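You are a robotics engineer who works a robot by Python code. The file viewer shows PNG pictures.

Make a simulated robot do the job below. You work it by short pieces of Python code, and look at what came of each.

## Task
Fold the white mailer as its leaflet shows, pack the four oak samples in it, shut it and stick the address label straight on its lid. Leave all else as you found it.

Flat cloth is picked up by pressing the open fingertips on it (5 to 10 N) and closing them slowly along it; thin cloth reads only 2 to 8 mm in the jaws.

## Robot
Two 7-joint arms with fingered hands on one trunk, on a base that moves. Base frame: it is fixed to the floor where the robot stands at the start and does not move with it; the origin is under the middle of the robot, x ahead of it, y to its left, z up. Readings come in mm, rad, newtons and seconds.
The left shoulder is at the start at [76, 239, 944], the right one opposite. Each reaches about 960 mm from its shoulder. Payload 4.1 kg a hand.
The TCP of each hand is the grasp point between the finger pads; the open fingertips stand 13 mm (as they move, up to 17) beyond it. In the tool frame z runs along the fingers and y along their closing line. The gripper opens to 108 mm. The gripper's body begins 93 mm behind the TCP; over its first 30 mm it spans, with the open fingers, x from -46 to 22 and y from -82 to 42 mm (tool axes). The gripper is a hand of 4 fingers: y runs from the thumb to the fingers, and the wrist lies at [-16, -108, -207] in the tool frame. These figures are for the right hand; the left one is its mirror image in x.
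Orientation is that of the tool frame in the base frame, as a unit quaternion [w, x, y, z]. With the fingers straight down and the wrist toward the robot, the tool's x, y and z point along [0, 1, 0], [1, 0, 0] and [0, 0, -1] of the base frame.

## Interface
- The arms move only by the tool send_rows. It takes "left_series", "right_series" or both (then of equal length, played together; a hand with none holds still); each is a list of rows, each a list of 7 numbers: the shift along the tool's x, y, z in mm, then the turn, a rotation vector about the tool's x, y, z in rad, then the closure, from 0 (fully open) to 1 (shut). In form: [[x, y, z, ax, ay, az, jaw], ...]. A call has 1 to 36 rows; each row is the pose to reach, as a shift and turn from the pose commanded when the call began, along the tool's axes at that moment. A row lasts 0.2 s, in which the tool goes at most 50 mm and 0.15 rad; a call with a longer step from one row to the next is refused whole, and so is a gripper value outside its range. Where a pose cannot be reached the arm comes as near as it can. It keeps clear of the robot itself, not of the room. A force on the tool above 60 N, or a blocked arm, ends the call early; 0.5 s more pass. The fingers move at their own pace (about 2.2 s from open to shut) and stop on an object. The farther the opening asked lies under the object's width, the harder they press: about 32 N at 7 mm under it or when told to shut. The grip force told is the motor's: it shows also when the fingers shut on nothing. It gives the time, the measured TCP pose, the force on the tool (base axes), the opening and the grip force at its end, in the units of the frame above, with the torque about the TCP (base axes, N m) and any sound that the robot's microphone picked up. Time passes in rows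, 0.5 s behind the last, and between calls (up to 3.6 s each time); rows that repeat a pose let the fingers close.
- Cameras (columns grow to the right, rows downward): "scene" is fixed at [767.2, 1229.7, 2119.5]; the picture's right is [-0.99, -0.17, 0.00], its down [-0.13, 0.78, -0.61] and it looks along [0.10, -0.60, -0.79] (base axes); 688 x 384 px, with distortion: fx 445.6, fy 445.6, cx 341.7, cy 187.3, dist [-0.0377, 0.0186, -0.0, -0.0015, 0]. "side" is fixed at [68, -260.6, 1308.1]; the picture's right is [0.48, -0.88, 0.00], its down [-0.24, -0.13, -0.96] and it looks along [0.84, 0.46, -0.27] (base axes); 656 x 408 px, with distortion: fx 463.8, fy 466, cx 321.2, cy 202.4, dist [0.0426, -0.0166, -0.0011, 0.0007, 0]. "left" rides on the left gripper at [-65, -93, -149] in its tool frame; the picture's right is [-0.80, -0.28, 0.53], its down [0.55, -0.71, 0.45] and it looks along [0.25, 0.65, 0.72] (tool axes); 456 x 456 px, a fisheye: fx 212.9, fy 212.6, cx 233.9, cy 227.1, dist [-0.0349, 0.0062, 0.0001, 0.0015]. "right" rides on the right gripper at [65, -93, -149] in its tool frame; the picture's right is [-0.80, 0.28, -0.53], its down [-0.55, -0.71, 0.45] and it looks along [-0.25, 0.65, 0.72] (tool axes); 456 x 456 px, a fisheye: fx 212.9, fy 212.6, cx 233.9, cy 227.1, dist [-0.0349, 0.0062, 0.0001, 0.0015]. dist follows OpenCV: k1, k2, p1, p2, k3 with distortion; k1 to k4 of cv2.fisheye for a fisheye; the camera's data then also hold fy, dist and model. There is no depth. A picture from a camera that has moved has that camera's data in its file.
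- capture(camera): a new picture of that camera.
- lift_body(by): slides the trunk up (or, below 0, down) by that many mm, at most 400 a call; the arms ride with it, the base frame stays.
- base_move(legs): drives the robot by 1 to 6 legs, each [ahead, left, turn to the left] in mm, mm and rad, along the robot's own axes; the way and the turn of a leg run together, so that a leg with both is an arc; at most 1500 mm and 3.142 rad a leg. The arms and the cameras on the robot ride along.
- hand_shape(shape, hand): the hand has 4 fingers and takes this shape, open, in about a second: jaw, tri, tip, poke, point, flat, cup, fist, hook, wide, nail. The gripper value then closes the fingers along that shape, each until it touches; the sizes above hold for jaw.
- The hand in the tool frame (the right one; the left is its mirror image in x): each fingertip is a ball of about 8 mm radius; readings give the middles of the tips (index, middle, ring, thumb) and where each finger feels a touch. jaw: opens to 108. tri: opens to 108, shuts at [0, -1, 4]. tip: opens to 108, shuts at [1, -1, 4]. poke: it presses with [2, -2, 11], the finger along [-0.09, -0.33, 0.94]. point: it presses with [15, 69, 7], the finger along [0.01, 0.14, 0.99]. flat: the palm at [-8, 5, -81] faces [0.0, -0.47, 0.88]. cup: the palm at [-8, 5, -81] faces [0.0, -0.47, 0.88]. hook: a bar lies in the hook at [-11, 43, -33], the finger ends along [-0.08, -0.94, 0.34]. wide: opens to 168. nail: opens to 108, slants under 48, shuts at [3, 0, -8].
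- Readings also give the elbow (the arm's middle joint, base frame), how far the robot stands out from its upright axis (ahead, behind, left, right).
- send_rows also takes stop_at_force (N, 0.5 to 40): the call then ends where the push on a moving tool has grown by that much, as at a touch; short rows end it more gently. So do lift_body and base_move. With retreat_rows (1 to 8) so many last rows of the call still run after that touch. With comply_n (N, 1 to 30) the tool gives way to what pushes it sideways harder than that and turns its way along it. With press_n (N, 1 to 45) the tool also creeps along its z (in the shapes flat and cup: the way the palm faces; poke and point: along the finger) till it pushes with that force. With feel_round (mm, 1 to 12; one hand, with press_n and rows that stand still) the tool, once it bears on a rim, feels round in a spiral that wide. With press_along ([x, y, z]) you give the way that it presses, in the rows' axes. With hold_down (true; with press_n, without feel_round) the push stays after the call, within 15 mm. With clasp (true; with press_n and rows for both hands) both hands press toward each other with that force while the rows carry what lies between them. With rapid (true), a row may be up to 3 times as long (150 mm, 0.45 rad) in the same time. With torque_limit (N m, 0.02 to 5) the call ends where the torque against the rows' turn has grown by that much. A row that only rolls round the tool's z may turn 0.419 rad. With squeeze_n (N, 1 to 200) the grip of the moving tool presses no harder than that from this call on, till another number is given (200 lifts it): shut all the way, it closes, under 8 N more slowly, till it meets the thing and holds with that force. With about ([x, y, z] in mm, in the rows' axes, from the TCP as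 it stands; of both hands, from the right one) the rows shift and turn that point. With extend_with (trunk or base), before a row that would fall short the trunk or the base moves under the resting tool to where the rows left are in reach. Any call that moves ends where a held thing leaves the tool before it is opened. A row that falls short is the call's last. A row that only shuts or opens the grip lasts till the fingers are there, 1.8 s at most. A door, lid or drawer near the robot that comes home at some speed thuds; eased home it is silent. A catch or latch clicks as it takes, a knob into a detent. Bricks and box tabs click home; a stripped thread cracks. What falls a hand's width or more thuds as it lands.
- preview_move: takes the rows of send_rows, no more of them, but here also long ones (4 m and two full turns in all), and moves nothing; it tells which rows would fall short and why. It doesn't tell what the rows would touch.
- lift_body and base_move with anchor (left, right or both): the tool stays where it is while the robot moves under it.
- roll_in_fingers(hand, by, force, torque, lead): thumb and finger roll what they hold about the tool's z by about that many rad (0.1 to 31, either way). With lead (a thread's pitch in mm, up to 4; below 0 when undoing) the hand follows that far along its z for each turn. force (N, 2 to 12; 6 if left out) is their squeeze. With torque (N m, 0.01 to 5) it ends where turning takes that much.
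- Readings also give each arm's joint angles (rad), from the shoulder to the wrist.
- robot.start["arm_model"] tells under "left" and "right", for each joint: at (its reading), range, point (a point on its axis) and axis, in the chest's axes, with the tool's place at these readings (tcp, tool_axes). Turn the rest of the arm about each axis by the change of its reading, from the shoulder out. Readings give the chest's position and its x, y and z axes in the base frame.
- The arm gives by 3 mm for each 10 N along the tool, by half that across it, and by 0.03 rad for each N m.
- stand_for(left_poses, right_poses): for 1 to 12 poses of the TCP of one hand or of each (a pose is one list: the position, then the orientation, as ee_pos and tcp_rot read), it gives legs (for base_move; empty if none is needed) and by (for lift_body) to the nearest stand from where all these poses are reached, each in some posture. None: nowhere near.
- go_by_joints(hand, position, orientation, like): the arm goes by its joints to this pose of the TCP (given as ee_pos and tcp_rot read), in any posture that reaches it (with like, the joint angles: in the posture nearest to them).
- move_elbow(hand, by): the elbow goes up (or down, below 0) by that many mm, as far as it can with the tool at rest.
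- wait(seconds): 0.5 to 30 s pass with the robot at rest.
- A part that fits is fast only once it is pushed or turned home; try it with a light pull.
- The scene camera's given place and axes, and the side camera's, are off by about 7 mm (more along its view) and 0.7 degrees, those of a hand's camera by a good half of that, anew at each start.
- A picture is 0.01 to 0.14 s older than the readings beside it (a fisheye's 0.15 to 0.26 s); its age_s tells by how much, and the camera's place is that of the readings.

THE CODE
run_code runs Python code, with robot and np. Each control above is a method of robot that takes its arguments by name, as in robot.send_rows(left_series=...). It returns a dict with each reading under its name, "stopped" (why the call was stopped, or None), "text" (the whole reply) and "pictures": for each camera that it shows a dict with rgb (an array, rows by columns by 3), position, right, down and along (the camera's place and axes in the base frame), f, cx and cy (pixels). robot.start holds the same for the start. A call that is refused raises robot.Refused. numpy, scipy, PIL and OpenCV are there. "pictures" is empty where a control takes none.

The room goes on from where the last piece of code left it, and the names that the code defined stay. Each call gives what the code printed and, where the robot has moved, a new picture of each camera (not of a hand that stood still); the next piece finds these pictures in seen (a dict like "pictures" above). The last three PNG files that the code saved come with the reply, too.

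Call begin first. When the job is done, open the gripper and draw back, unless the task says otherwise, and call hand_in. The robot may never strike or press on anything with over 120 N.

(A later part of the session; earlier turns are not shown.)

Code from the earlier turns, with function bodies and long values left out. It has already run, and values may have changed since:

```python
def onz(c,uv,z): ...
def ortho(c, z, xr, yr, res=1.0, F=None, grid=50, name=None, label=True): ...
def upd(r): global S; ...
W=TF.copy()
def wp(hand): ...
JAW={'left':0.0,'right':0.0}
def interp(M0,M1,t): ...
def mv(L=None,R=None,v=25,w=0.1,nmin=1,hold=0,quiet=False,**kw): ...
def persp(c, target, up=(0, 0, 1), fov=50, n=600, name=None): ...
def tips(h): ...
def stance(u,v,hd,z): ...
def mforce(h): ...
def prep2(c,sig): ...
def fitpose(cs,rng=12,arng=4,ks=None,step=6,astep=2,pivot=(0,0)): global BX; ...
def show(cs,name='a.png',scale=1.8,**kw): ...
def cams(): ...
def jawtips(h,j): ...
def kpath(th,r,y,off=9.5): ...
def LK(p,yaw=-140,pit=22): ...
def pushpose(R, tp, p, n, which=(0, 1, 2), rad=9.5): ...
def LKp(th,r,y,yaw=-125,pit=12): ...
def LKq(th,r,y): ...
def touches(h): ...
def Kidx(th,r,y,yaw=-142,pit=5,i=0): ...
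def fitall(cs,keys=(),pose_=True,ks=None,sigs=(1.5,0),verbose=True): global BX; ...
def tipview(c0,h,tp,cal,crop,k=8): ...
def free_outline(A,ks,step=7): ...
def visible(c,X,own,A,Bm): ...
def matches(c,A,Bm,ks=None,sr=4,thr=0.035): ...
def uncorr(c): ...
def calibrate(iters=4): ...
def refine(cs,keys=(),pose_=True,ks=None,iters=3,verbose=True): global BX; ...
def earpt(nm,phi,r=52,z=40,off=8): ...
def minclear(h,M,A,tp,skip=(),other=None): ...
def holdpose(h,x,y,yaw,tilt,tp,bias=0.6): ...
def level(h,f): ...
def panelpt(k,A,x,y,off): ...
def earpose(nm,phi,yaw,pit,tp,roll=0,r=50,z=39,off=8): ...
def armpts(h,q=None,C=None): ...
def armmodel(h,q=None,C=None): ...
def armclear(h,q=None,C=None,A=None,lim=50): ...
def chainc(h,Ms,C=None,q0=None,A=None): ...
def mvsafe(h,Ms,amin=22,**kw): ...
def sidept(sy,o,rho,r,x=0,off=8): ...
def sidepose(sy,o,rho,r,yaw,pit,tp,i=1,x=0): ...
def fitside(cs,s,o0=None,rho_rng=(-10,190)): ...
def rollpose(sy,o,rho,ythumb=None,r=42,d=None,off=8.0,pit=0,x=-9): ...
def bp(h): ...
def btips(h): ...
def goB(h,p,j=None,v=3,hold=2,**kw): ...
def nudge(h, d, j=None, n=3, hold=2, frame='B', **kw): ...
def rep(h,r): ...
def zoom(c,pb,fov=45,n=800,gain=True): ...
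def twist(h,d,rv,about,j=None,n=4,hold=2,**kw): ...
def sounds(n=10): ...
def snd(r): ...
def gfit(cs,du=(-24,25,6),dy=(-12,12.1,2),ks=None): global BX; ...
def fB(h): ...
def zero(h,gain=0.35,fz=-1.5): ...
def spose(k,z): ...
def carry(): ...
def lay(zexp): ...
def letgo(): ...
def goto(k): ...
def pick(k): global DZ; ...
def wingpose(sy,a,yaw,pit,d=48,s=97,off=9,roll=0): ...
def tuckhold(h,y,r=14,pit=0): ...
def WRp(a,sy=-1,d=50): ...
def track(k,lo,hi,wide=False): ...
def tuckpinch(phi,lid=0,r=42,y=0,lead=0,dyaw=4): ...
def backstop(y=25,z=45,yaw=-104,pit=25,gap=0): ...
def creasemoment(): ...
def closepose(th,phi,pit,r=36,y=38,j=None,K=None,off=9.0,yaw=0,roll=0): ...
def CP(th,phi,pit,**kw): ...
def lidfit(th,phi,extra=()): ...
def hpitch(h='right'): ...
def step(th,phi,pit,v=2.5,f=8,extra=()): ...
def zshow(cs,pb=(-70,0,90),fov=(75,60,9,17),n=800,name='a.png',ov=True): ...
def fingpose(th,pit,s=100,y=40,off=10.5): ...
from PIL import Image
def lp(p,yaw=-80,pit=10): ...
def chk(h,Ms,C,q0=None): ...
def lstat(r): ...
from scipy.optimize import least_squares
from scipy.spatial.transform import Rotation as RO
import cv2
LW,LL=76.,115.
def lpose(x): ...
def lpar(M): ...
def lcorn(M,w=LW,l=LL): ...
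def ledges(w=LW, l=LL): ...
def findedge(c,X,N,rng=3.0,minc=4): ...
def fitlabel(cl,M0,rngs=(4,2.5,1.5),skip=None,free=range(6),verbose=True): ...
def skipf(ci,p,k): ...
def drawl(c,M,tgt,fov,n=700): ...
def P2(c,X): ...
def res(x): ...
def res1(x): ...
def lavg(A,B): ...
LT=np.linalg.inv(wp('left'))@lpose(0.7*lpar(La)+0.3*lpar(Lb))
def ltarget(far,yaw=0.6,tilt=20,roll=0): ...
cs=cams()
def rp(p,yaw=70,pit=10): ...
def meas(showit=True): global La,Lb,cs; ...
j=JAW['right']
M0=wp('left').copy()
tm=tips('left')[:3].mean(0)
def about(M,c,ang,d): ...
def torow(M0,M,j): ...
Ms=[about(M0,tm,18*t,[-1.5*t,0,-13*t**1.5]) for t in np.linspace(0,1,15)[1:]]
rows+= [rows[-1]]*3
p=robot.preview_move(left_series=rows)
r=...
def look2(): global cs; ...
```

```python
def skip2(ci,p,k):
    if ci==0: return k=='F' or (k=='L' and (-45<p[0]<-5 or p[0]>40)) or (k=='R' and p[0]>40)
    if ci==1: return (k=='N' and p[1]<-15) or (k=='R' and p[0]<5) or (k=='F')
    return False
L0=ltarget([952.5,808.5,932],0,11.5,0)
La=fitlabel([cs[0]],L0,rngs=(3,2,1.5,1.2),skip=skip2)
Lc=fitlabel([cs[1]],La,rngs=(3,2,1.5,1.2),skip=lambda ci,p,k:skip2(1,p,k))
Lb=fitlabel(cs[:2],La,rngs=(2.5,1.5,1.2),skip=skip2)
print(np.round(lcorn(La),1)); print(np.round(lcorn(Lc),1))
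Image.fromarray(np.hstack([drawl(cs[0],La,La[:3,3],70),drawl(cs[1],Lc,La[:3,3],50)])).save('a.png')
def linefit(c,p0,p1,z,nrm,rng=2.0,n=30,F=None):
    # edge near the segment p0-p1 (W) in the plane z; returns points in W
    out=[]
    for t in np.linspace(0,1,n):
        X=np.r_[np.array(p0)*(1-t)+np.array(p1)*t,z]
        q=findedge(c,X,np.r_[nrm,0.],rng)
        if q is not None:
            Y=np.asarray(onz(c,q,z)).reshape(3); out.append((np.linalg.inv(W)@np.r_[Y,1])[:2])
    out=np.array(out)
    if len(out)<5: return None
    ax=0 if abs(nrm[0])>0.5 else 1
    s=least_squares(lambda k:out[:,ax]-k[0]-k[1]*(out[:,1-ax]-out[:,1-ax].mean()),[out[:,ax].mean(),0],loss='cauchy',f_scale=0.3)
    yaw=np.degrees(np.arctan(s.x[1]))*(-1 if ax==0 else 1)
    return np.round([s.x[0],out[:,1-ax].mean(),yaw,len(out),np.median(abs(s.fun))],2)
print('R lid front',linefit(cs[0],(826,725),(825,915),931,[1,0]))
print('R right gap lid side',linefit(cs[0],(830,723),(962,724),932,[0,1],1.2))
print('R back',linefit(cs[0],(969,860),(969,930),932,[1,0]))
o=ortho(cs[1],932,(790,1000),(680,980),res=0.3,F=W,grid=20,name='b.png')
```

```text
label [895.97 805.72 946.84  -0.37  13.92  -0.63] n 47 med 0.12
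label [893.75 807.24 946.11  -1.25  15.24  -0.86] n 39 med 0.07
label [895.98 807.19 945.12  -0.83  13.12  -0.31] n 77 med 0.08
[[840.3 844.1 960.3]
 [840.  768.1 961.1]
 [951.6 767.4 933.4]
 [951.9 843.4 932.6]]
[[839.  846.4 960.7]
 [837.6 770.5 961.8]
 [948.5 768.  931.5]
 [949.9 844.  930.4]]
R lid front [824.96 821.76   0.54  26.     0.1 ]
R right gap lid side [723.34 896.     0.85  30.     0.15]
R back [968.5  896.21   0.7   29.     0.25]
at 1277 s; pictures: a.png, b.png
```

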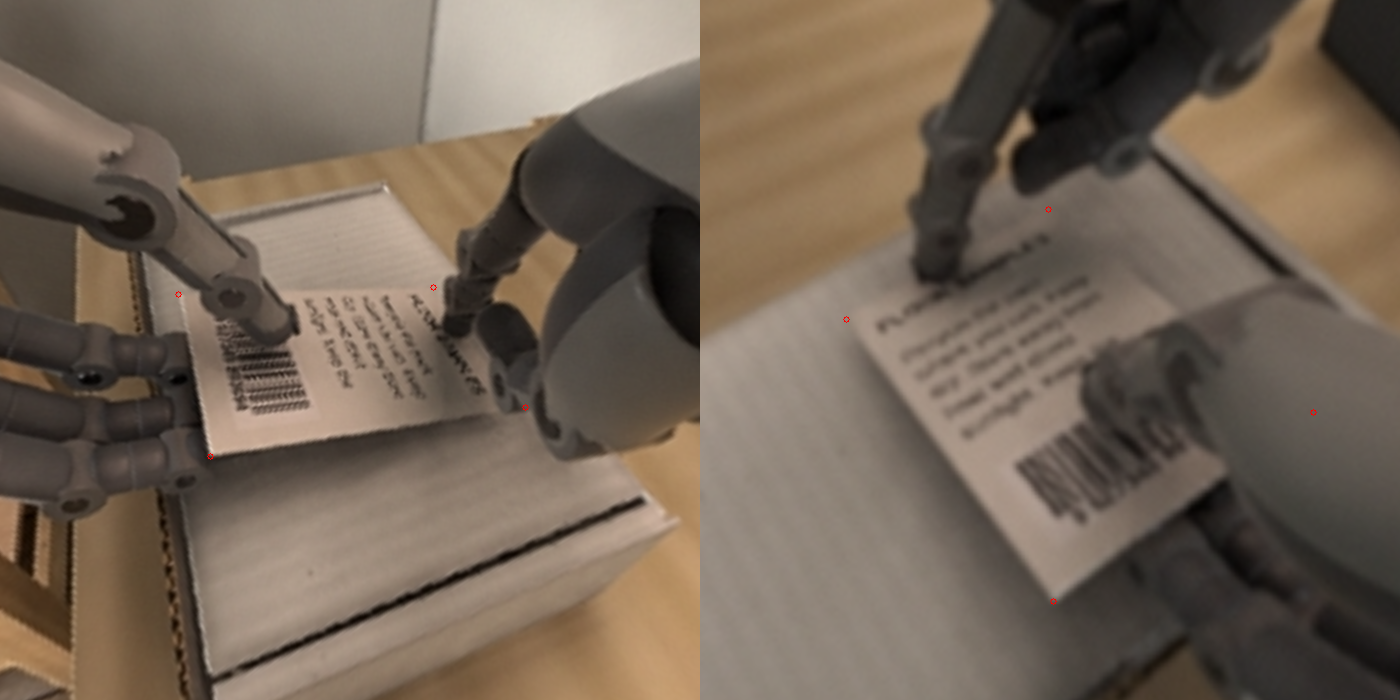

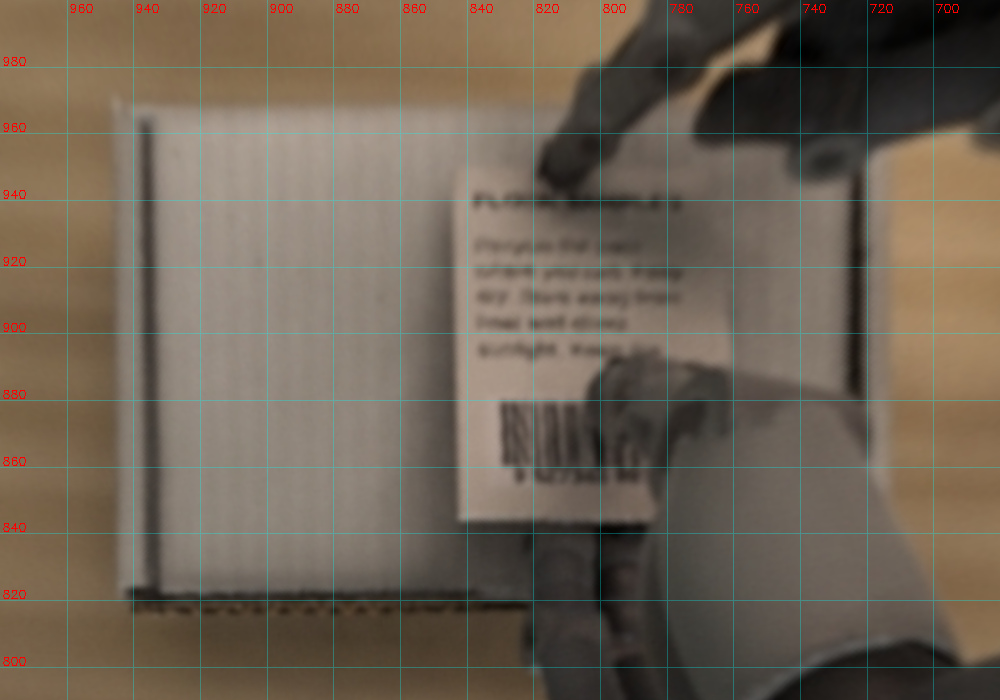

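```python
Rr=wp('right')[:3,:3]; d=Rr.T@np.array([0.8,4.5,0])
rows=[[float(d[0]*t),float(d[1]*t),0,0,0,0,0.0] for t in np.linspace(0,1,7)[1:]]; rows+=[rows[-1]]*3
r=robot.send_rows(right_series=rows,press_n=2.0,press_along=[0,0,1],hold_down=True); upd(r)
print(r['stopped'],'R tip',np.round(tips('right')[0],1),np.round(mforce('right'),2),r.get('heard'))
def meas2(L0):
    global cs,La,Lb,Lc
    cs=cams()
    La=fitlabel([cs[0]],L0,rngs=(3,2,1.5,1.2),skip=skip2)
    Lc=fitlabel([cs[1]],La,rngs=(3,2,1.5,1.2),skip=lambda ci,p,k:skip2(1,p,k))
    Lb=fitlabel(cs[:2],La,rngs=(2.5,1.5,1.2),skip=skip2)
    print(np.round(lcorn(La)[2:],1)); print(np.round(lcorn(Lc)[2:],1))
    print('R lid front',linefit(cs[0],(826,725),(825,915),931,[1,0]))
    print('R right gap lid side',linefit(cs[0],(830,723),(962,724),932,[0,1],1.5))
    print('L left gap lid side',linefit(cs[1],(830,932.5),(955,934),932,[0,1],1.2))
    Image.fromarray(np.hstack([drawl(cs[0],La,La[:3,3],70),drawl(cs[1],Lc,La[:3,3],50)])).save('a.png')
    ortho(cs[1],932,(790,1000),(680,980),res=0.3,F=W,grid=20,name='b.png')
    ortho(cs[0],932,(790,1000),(680,980),res=0.3,F=W,grid=20,name='c.png')
meas2(Lb)
```

```text
None R tip [947.2 815.9 940.1] [0.07 0.28 1.6 ] None
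label [896.8  805.82 948.54  -0.7   13.78  -0.93] n 49 med 0.1
label [ 886.94  833.58 1036.14   -2.88   17.54   45.01] n 24 med 0.07
label [896.84 805.77 948.57  -0.74  13.43  -1.14] n 50 med 0.11
[[952.3 767.1 935.4]
 [953.  843.1 934.2]]
[[ 932.3  804.4  993.2]
 [ 951.1  857.2 1044.4]]
R lid front [826.28 820.92   0.59  25.     0.14]
R right gap lid side [723.09 898.28   0.87  29.     0.11]
L left gap lid side [932.81 892.5    1.11  30.     0.06]
at 1281 s; pictures: scene, right, side, a.png, b.png, c.png
```

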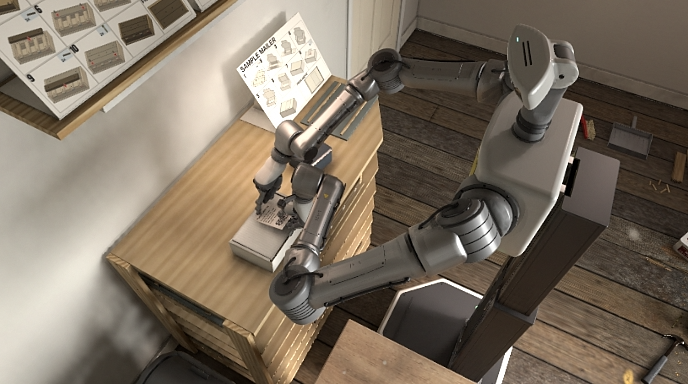

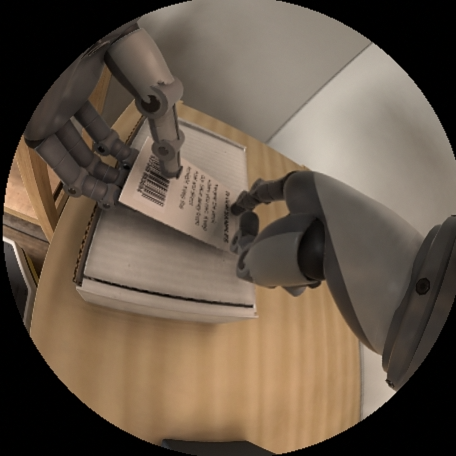

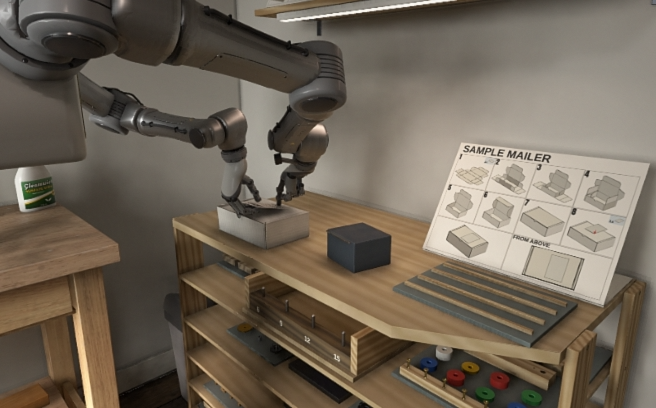

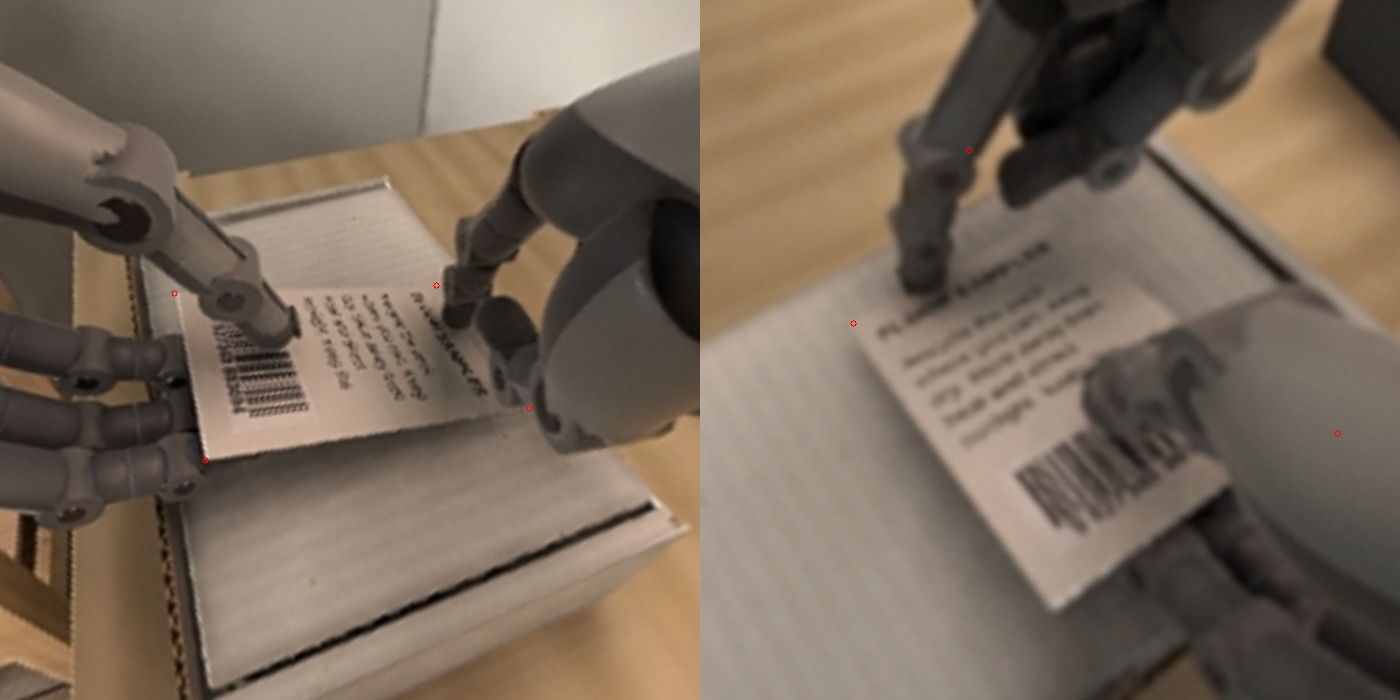

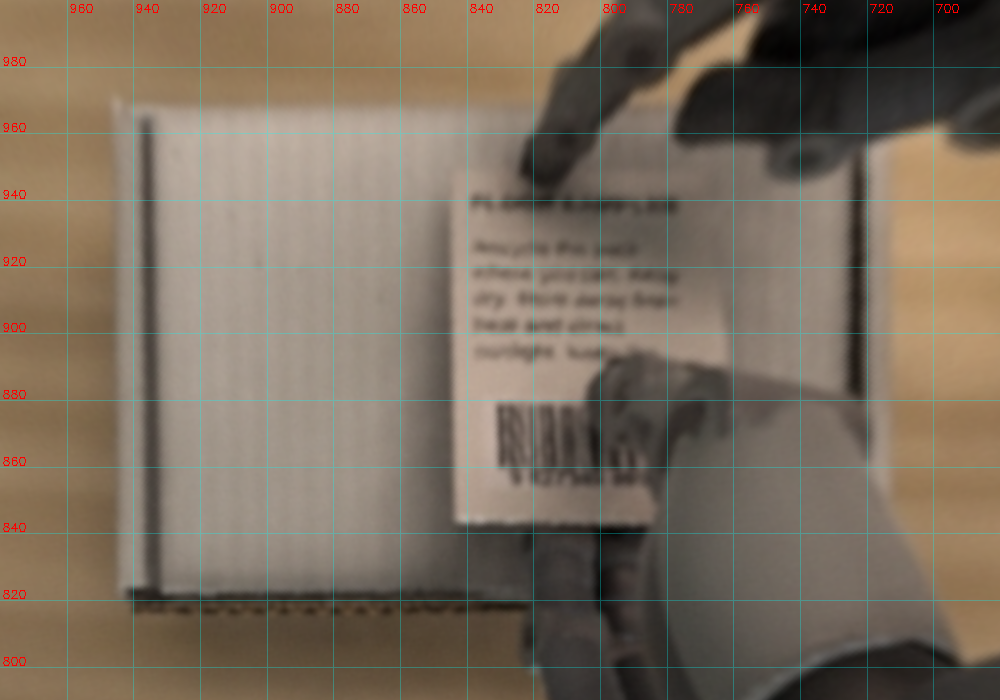

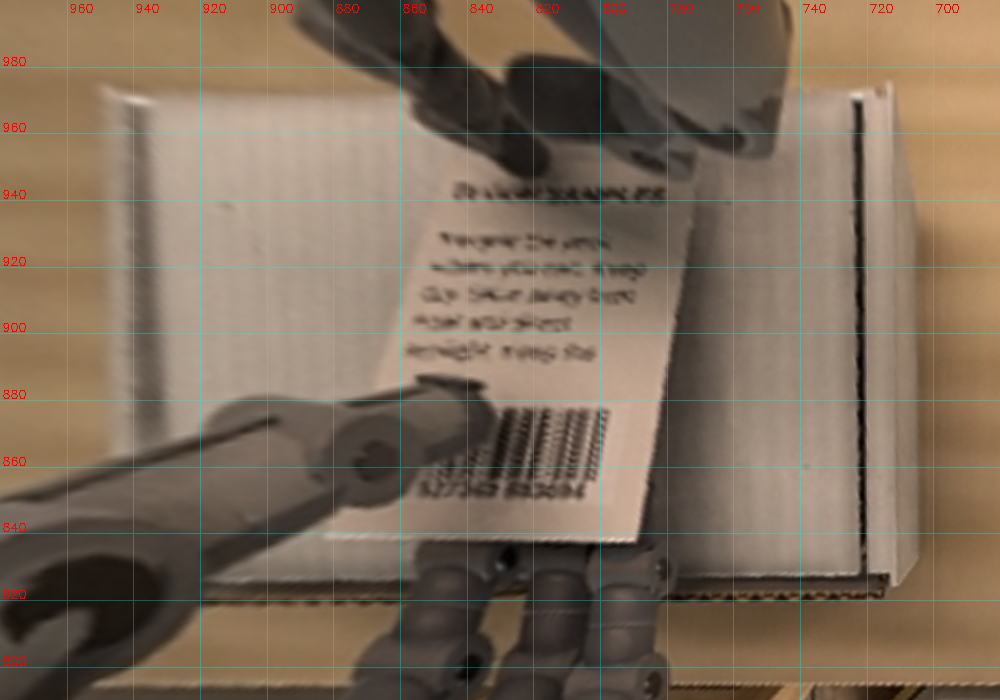

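```python
r=nudge('right',[0,0,22],None,n=6,hold=1)
M0=wp('left').copy(); tm=tips('left')[:3].mean(0); print(np.round(tm,1))
Ms=[about(M0,tm,-18*t,[4*t,0,15.5*t**0.7]) for t in np.linspace(0,1,15)[1:]]
rows=[torow(M0,M,0.9) for M in Ms]; rows+= [rows[-1]]*3
r=robot.send_rows(left_series=rows,stop_at_force=2.5); upd(r); lstat(r); print(np.round(tips('left'),1))
look2()
La=fitlabel([cs[0]],ltarget([951,806,932],-0.5,20.5,0),rngs=(4,3,2,1.2),skip=skipf); print(np.round(lcorn(La),1))
```

```text
R [ 40.2 -83.1 101.5] w 0.0 F [-0.1 -0.3 -0.1] stop None touch []
[849.2 798.2 949. ]
p [856.7 807.8 978.1] F [ 0.2  -0.14  0.17] M [-0.01, 0.0, -0.02] w 10.9 g 0.2 tips [[-9.1, 12.5, 4.0], [9.7, 13.1, 4.0], [26.8, 15.1, 1.6], [-0.1, -13.6, 2.6]] stop None None
[[855.2 817.4 965.5]
 [855.2 798.6 964.3]
 [852.5 781.6 962.8]
 [864.5 807.7 989.6]]
label [899.89 812.52 944.66  -4.27  19.89  -1.93] n 49 med 0.11
[[848.4 854.4 963. ]
 [843.6 778.6 965.4]
 [951.4 770.6 926.3]
 [956.2 846.4 923.9]]
at 1287 s; pictures: scene, right, left, side, a.png, b.png, c.png
```

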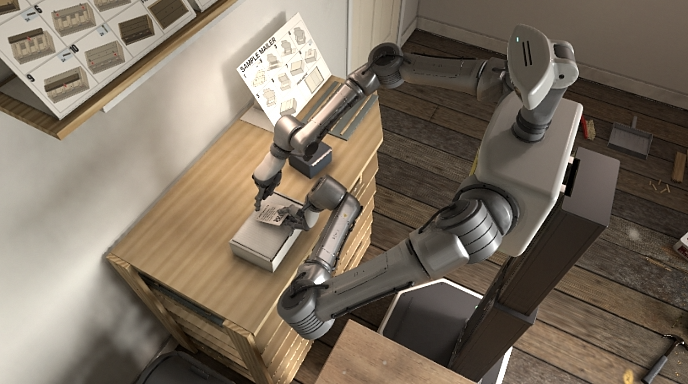

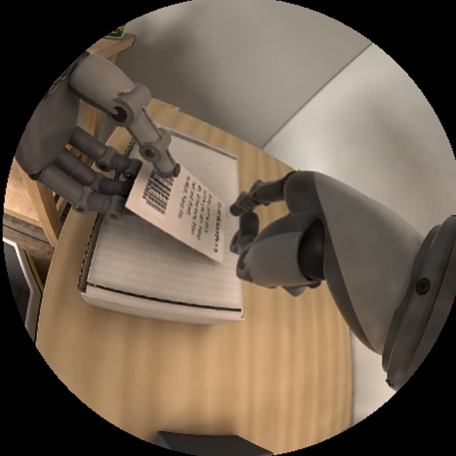

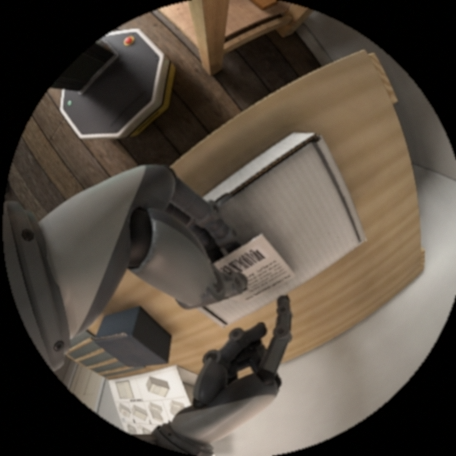

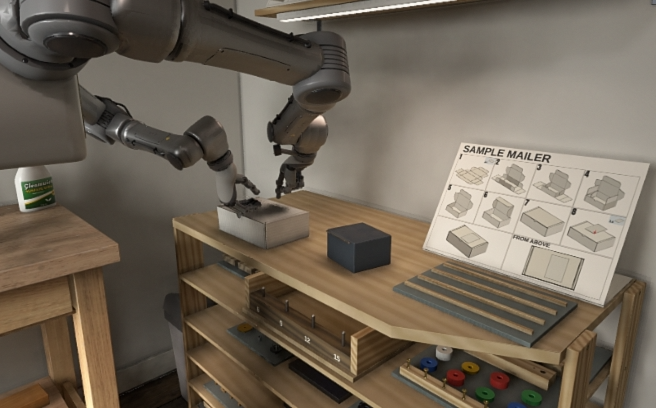

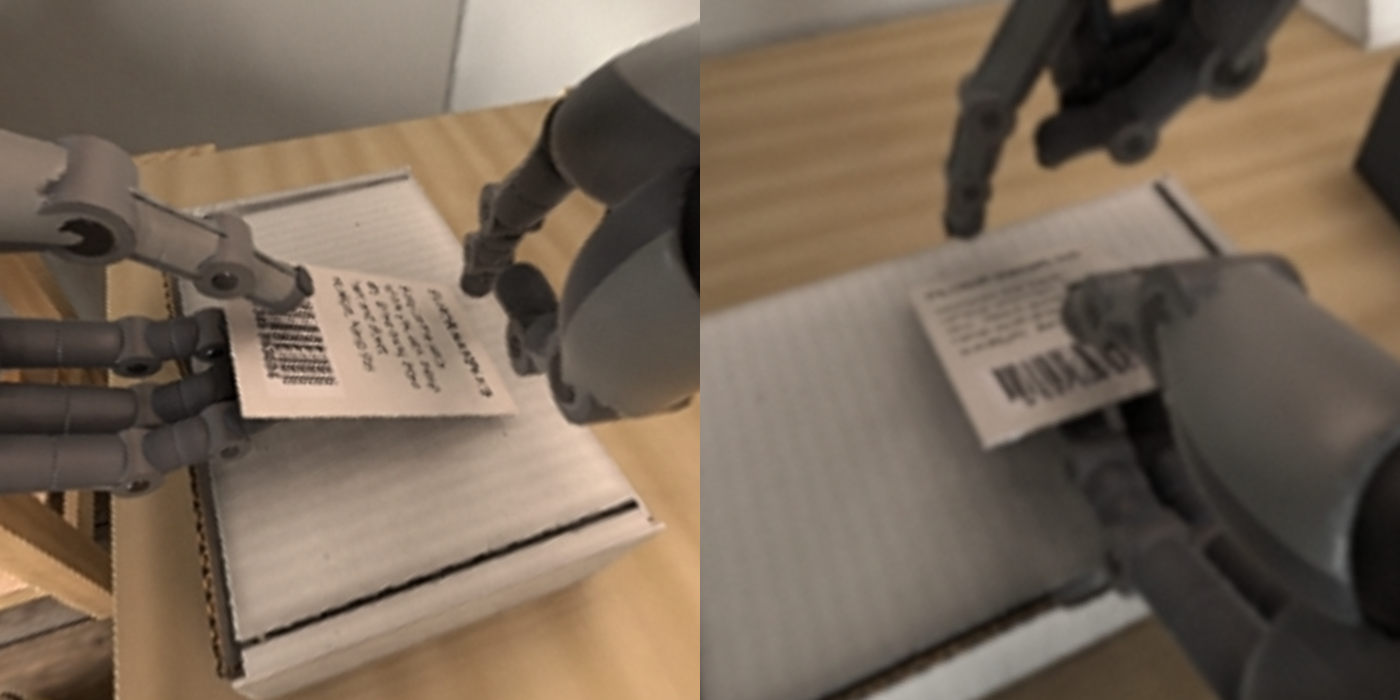

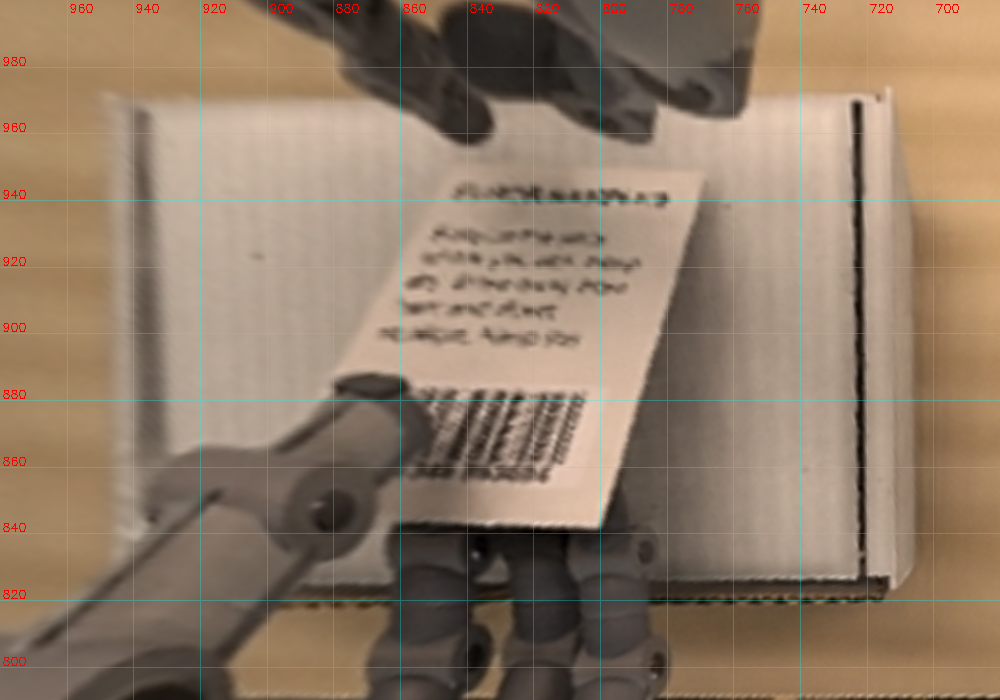

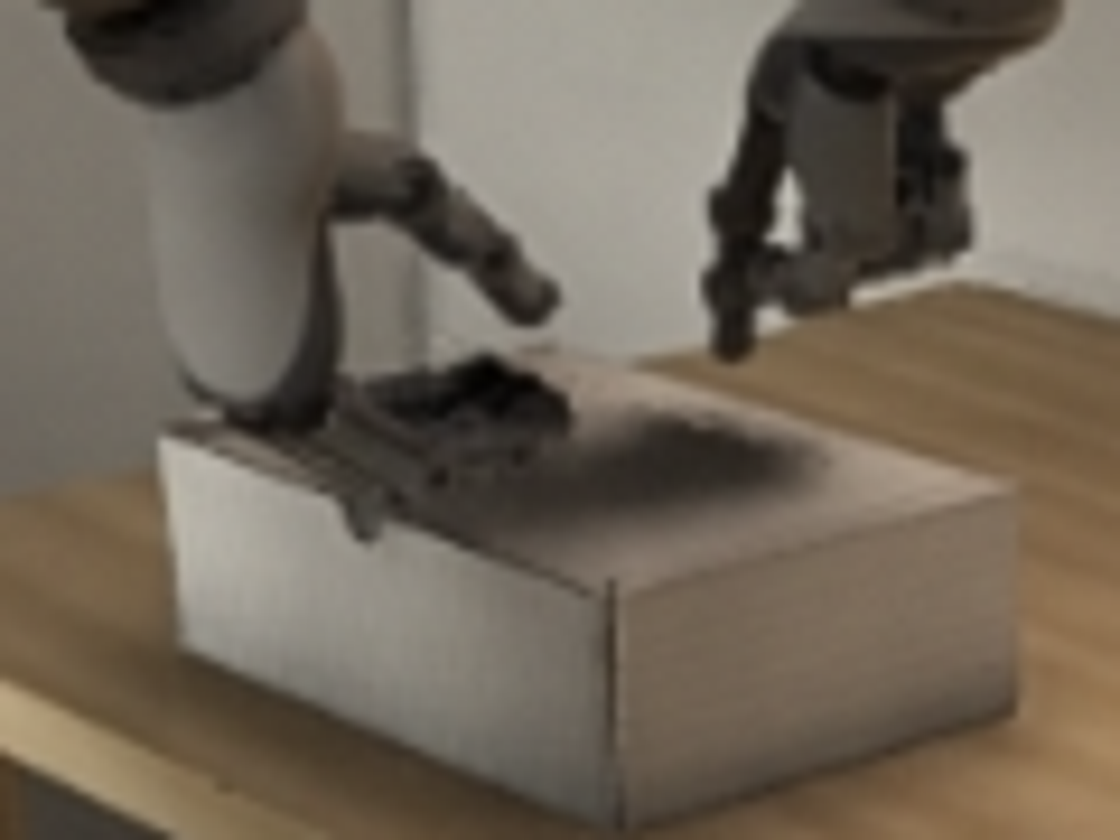

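```python
rows=[[0,1.2*k,0,0,0,0,0.9+0.025*k] for k in range(1,5)]+[[0,4.8,0,0,0,0,1.0]]*5
r=robot.send_rows(left_series=rows,squeeze_n=15); upd(r); JAW['left']=1.0; lstat(r)
r=nudge('left',[0,0,8],1.0,n=3,hold=2); lstat(r)
r=mv(R=rp([985,800,1000],70,-5),v=15,hold=2)
cs=cams()
L0=wp('left')@LT; L0[:3,3]+=L0[:3,:3]@[-3,0,0]
La=fitlabel([cs[0]],L0,rngs=(4,3,2,1.2),skip=skipf); print(np.round(lcorn(La),1))
Lb=fitlabel(cs[:2],La,rngs=(2.5,1.5,1.2),skip=skipf); print(np.round(lcorn(Lb),1))
Image.fromarray(np.hstack([drawl(cs[0],La,La[:3,3],60),drawl(cs[1],La,La[:3,3],50)])).save('a.png')
o=ortho(cs[0],932,(790,1000),(680,980),res=0.3,F=W,grid=20,name='b.png')
```

```text
p [852.9 806.9 975. ] F [0.18 0.53 0.03] M [-0.01, 0.05, 0.03] w 0.0 g 15.5 tips [[-8.3, 6.1, 3.9], [9.9, 4.8, 3.8], [26.8, 2.8, -0.3], [-1.4, -5.6, 2.7]] stop None None
L [-42.  -20.6 122.7] w 0.0 F [ 0.  -0.1  0.1] stop None touch [[-39.2, -11.0, 120.5], [-38.5, -30.8, 122.6], [-41.0, -47.4, 123.5], [-39.7, -19.7, 120.9]]
p [854.7 807.9 983.7] F [0.23 0.05 0.08] M [-0.03, 0.0, 0.01] w 0.0 g 15.1 tips [[-8.9, 6.5, 4.3], [9.9, 4.8, 3.8], [27.0, 3.9, 0.0], [-1.4, -5.6, 2.7]] stop None None
R p [ 975.7  732.4 1005.1] y [ 0.34  0.94 -0.09] z [-0.03 -0.08 -1.  ] F [-0.4 -0.1  1.1] w 0.0 g 0.0 point
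   left_mean force : [0.18, -0.11, 0.05]
   left_touch : [[-8.8, 0.5, 2.9], [8.6, -1.0, 4.0], [27.2, -2.2, 0.3], [-0.4, -0.5, 3.0]]
   right_mean force : [0.19, -0.16, 0.01]
label [899.45 804.27 963.8   -3.33  20.74  -4.09] n 66 med 0.08
[[847.  845.3 981.6]
 [844.5 769.5 986.7]
 [951.9 763.3 946. ]
 [954.4 839.  940.9]]
label [899.32 805.56 961.76  -4.17  19.43  -3.7 ] n 113 med 0.14
[[847.2 847.4 978.6]
 [843.3 771.6 983.2]
 [951.5 763.7 944.9]
 [955.3 839.5 940.3]]
at 1295 s; pictures: scene, right, left, side, a.png, b.png
```

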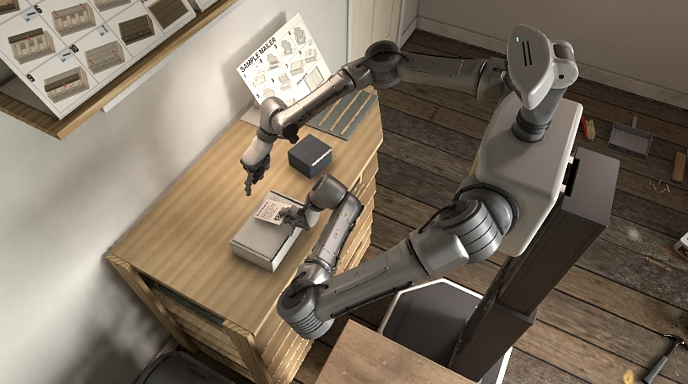

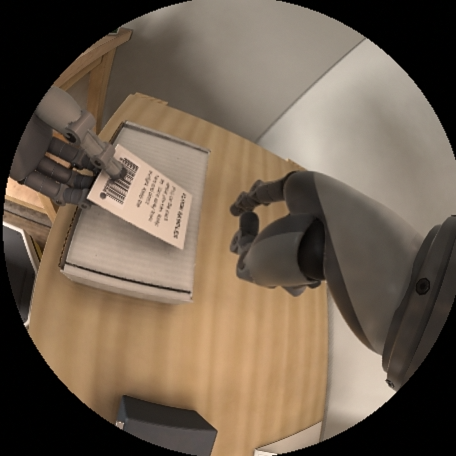

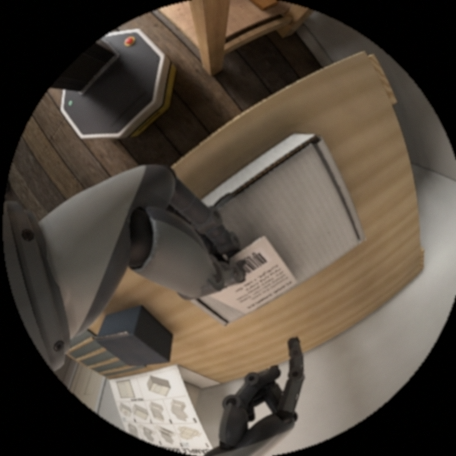

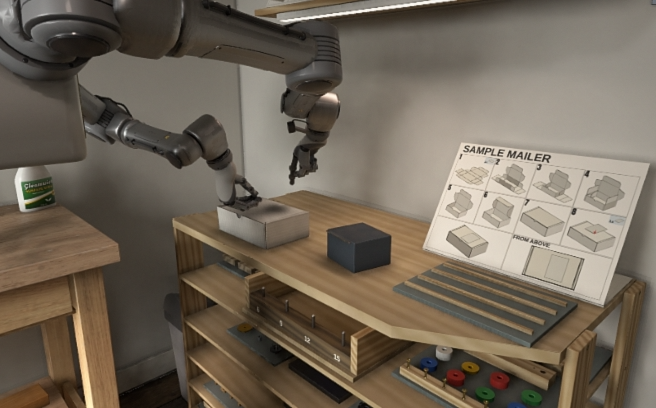

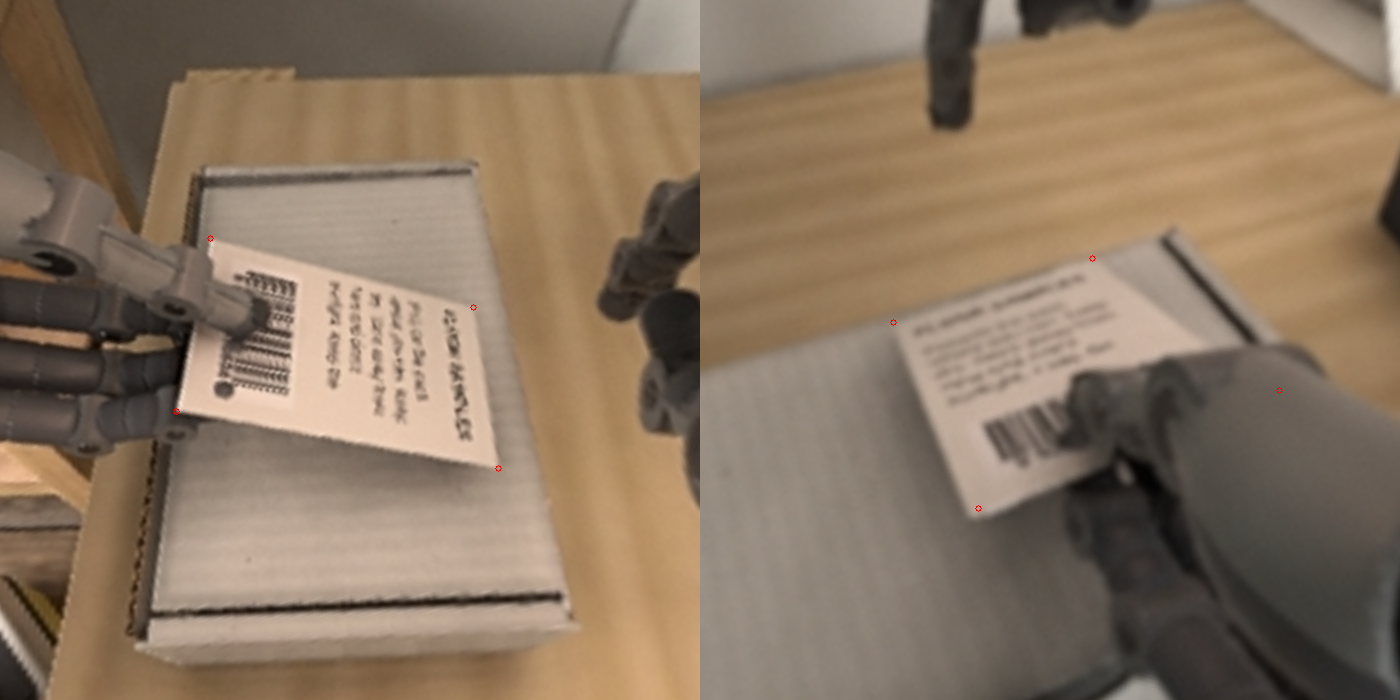

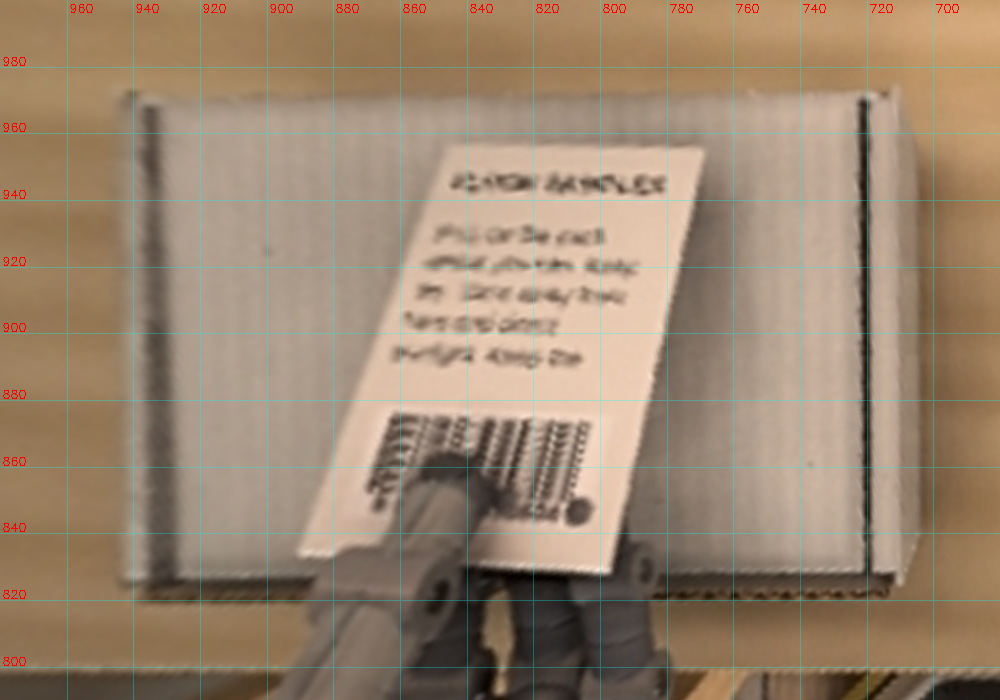

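```python
def fitrect(c,M0,l,w,rngs=(2,1.5,1.2),skip=None,prior=None,verbose=False,ret=False):
    x=lpar(M0); x0=x.copy()
    for rng in rngs:
        M=lpose(x); obs=[]
        for p,n,k in ledges(w,l):
            p=np.array(p,float); n=np.array(n,float)
            if skip and skip(p,k): continue
            q=findedge(c,M[:3,:3]@p+M[:3,3],M[:3,:3]@n,rng)
            if q is not None: obs.append((p,np.cross([0,0,1],n),q,k))
        p=np.array([o[0] for o in obs]); t=np.array([o[1] for o in obs]); q=np.array([o[2] for o in obs])
        def res(xx):
            M=lpose(xx); a=P2(c,p@M[:3,:3].T+M[:3,3]); b=P2(c,(p+t)@M[:3,:3].T+M[:3,3]); d=b-a; d/=np.linalg.norm(d,axis=1)[:,None]
            e=d[:,0]*(q-a)[:,1]-d[:,1]*(q-a)[:,0]
            e=np.sign(e)*0.3*np.sqrt(np.log1p((e/0.3)**2))
            return np.r_[e,prior(xx) if prior else []]
        s=least_squares(res,x); x=s.x
    if verbose: print(np.round(x,2),{k:sum(o[3]==k for o in obs) for k in 'LRFN'},'med',np.round(np.median(abs(s.fun)),2))
    return lpose(x)
LID=lpose(np.array([898.5,827,931.3,0.7,-0.7,0]))
def fitlid(c,skip=None,verbose=True):
    pr=lambda x:np.array([(x[4]+0.7)*2,x[5]*2,(x[2]-931.3)*0.1])
    return fitrect(c,LID,144,208,rngs=(2.0,1.3,1.0),skip=skip,prior=pr,verbose=verbose)
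def relrep(Ld,Lb):
    D=np.linalg.inv(Ld)@Lb; K=lcorn(D); x=lpar(D)
    print('far mid',np.round(K[2:].mean(0),1),'near mid',np.round(K[:2].mean(0),1),'yaw %.2f tilt %.1f roll %.2f'%tuple(x[3:]))
    return D
skl=lambda p,k: (k=='N' and -60<p[1]<50)
Ld=fitlid(cs[0],skl); relrep(Ld,La); relrep(Ld,Lb)
def drawr(c,Ms,tgt,fov,n=900):
    pc=persp(c,tgt,fov=fov,n=n); im=np.ascontiguousarray(pc['rgb'].copy())
    for M,l,w in Ms:
        q=P2(pc,lcorn(M,w,l))
        for a in q: cv2.circle(im,(int(round(a[0])),int(round(a[1]))),3,(255,0,0),1)
    return im
LT=np.linalg.inv(wp('left'))@lpose(0.6*lpar(La)+0.4*lpar(Lb))
tgt=Ld@ltarget([56.5,-19.5,6],0,20,0)
ML=tgt@np.linalg.inv(LT); M0=wp('left').copy()
rows=[torow(M0,interp(M0,ML,t),1.0) for t in np.linspace(0,1,7)[1:]]; rows+=[rows[-1]]*3
r=robot.send_rows(left_series=rows); upd(r); lstat(r)
cs=cams(); Ld=fitlid(cs[0],skl)
La=fitlabel([cs[0]],wp('left')@LT,rngs=(3,2,1.2),skip=skipf); Lb=fitlabel(cs[:2],La,rngs=(2.5,1.5,1.2),skip=skipf)
relrep(Ld,La); relrep(Ld,Lb)
Image.fromarray(drawr(cs[0],[(Ld,144,208),(La,LL,LW)],[895,815,935],65)).save('a.png')
o=ortho(cs[0],932,(790,1000),(680,980),res=0.3,F=W,grid=20,name='b.png')
```

```text
[898.35 826.07 930.56   0.68  -0.86   0.15] {'L': 24, 'R': 24, 'F': 16, 'N': 7} med 0.18
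far mid [ 54.7 -25.5  12.1] near mid [-52.  -17.9  54.4] yaw -4.10 tilt 21.6 roll -4.32
far mid [ 54.9 -25.1  11.3] near mid [-52.5 -15.8  51.2] yaw -4.93 tilt 20.3 roll -3.94
p [854.9 804.2 975. ] F [ 0.1   0.14 -0.05] M [-0.02, 0.06, -0.03] w 0.0 g 14.7 tips [[-7.3, 5.6, 4.1], [9.6, 5.4, 4.0], [28.4, 4.2, 0.3], [-1.4, -5.6, 2.7]] stop None None
[898.44 825.85 930.82   0.65  -0.88   0.14] {'L': 24, 'R': 24, 'F': 15, 'N': 7} med 0.18
label [900.65 806.71 957.45   2.04  19.19   1.63] n 66 med 0.09
label [900.08 807.11 957.05   1.11  17.69   1.38] n 116 med 0.17
far mid [ 56.4 -17.8   6.9] near mid [-51.6 -20.4  46.4] yaw 1.35 tilt 20.1 roll 1.50
far mid [ 56.3 -18.3   7.9] near mid [-52.7 -19.1  44.6] yaw 0.42 tilt 18.6 roll 1.24
at 1298 s; pictures: scene, left, side, a.png, b.png
```

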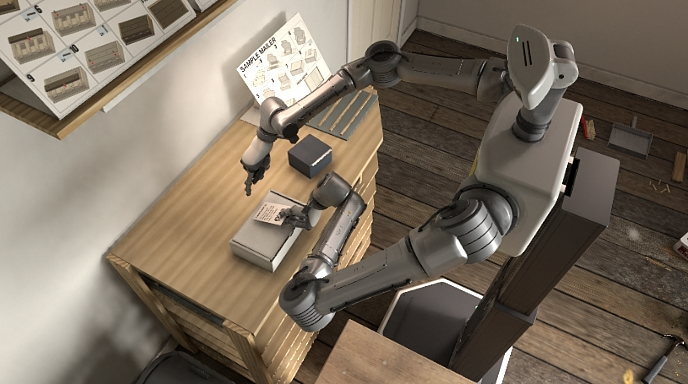

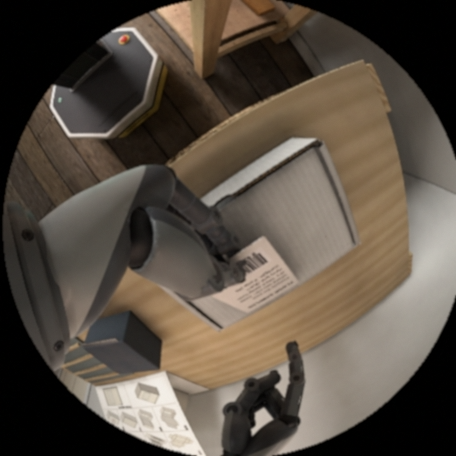

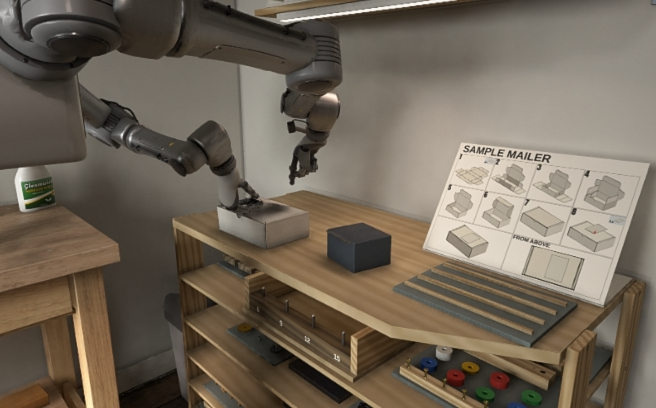

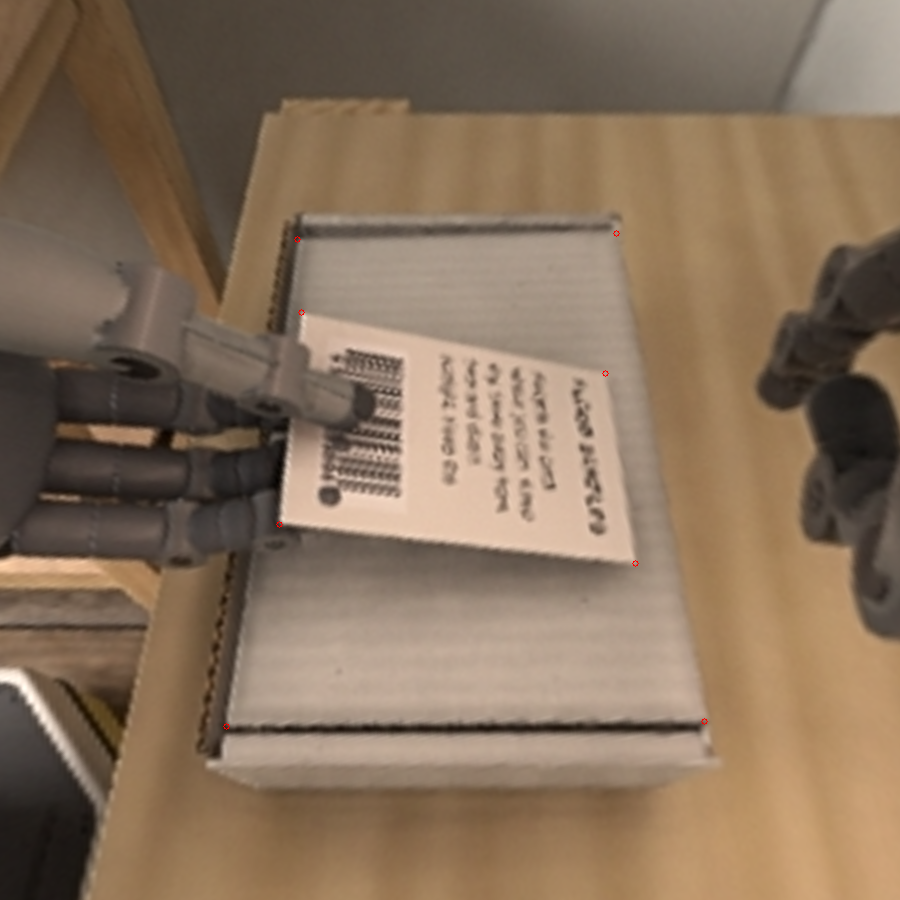

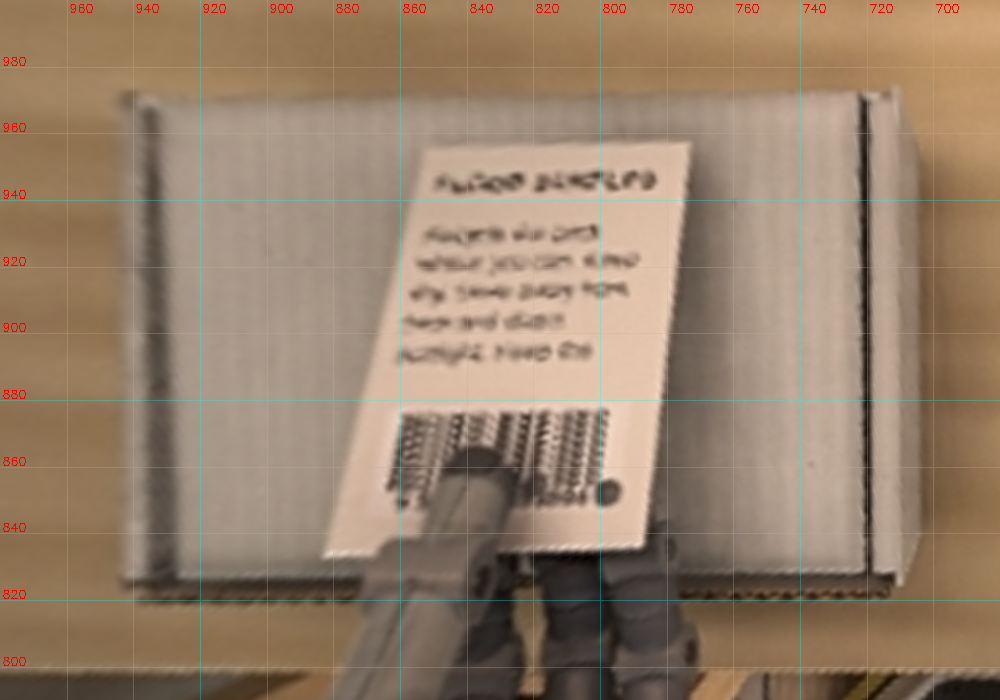

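```python
LT=np.linalg.inv(wp('left'))@lpose(0.6*lpar(La)+0.4*lpar(Lb))
tgt=Ld@ltarget([56.8,-18.5,0.3],0.3,20,0)
ML=tgt@np.linalg.inv(LT); M0=wp('left').copy()
rows=[torow(M0,interp(M0,ML,t),1.0) for t in np.linspace(0,1,7)[1:]]; rows+=[rows[-1]]*3
r=robot.send_rows(left_series=rows); upd(r); lstat(r)
def meas3(L0,skip=skipf,rngs=(3,2,1.2)):
    global cs,Ld,La,Lb
    cs=cams(); Ld=fitlid(cs[0],skl)
    La=fitlabel([cs[0]],L0,rngs=rngs,skip=skip); Lb=fitlabel(cs[:2],La,rngs=(2.5,1.5,1.2),skip=skip)
    relrep(Ld,La); relrep(Ld,Lb)
    Image.fromarray(drawr(cs[0],[(Ld,144,208),(La,LL,LW)],[895,815,935],65)).save('a.png')
    ortho(cs[0],0,(-95,95),(-135,135),res=0.27,F=W@Ld,grid=20,name='b.png')
    ortho(cs[1],0,(-95,95),(-135,135),res=0.27,F=W@Ld,grid=20,name='c.png')
meas3(wp('left')@LT)
```

```text
p [856.5 806.6 969.5] F [ 0.01 -0.02  0.06] M [0.02, 0.01, -0.03] w 0.0 g 14.9 tips [[-9.4, 5.3, 3.7], [9.6, 5.4, 4.0], [27.3, 3.5, 2.1], [-1.6, -6.7, 2.8]] stop None None
[898.4  825.86 930.71   0.62  -0.88   0.17] {'L': 24, 'R': 24, 'F': 16, 'N': 7} med 0.15
label [901.89 807.74 951.64   2.16  20.35   0.04] n 66 med 0.09
label [901.54 808.67 950.09   1.58  19.16   0.4 ] n 96 med 0.16
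far mid [ 57.2 -16.7   0.1] near mid [-50.  -19.5  41.8] yaw 1.48 tilt 21.2 roll -0.12
far mid [ 57.3 -16.3  -0.3] near mid [-50.8 -18.   39.1] yaw 0.90 tilt 20.0 roll 0.23
at 1301 s; pictures: scene, left, side, a.png, b.png, c.png
```

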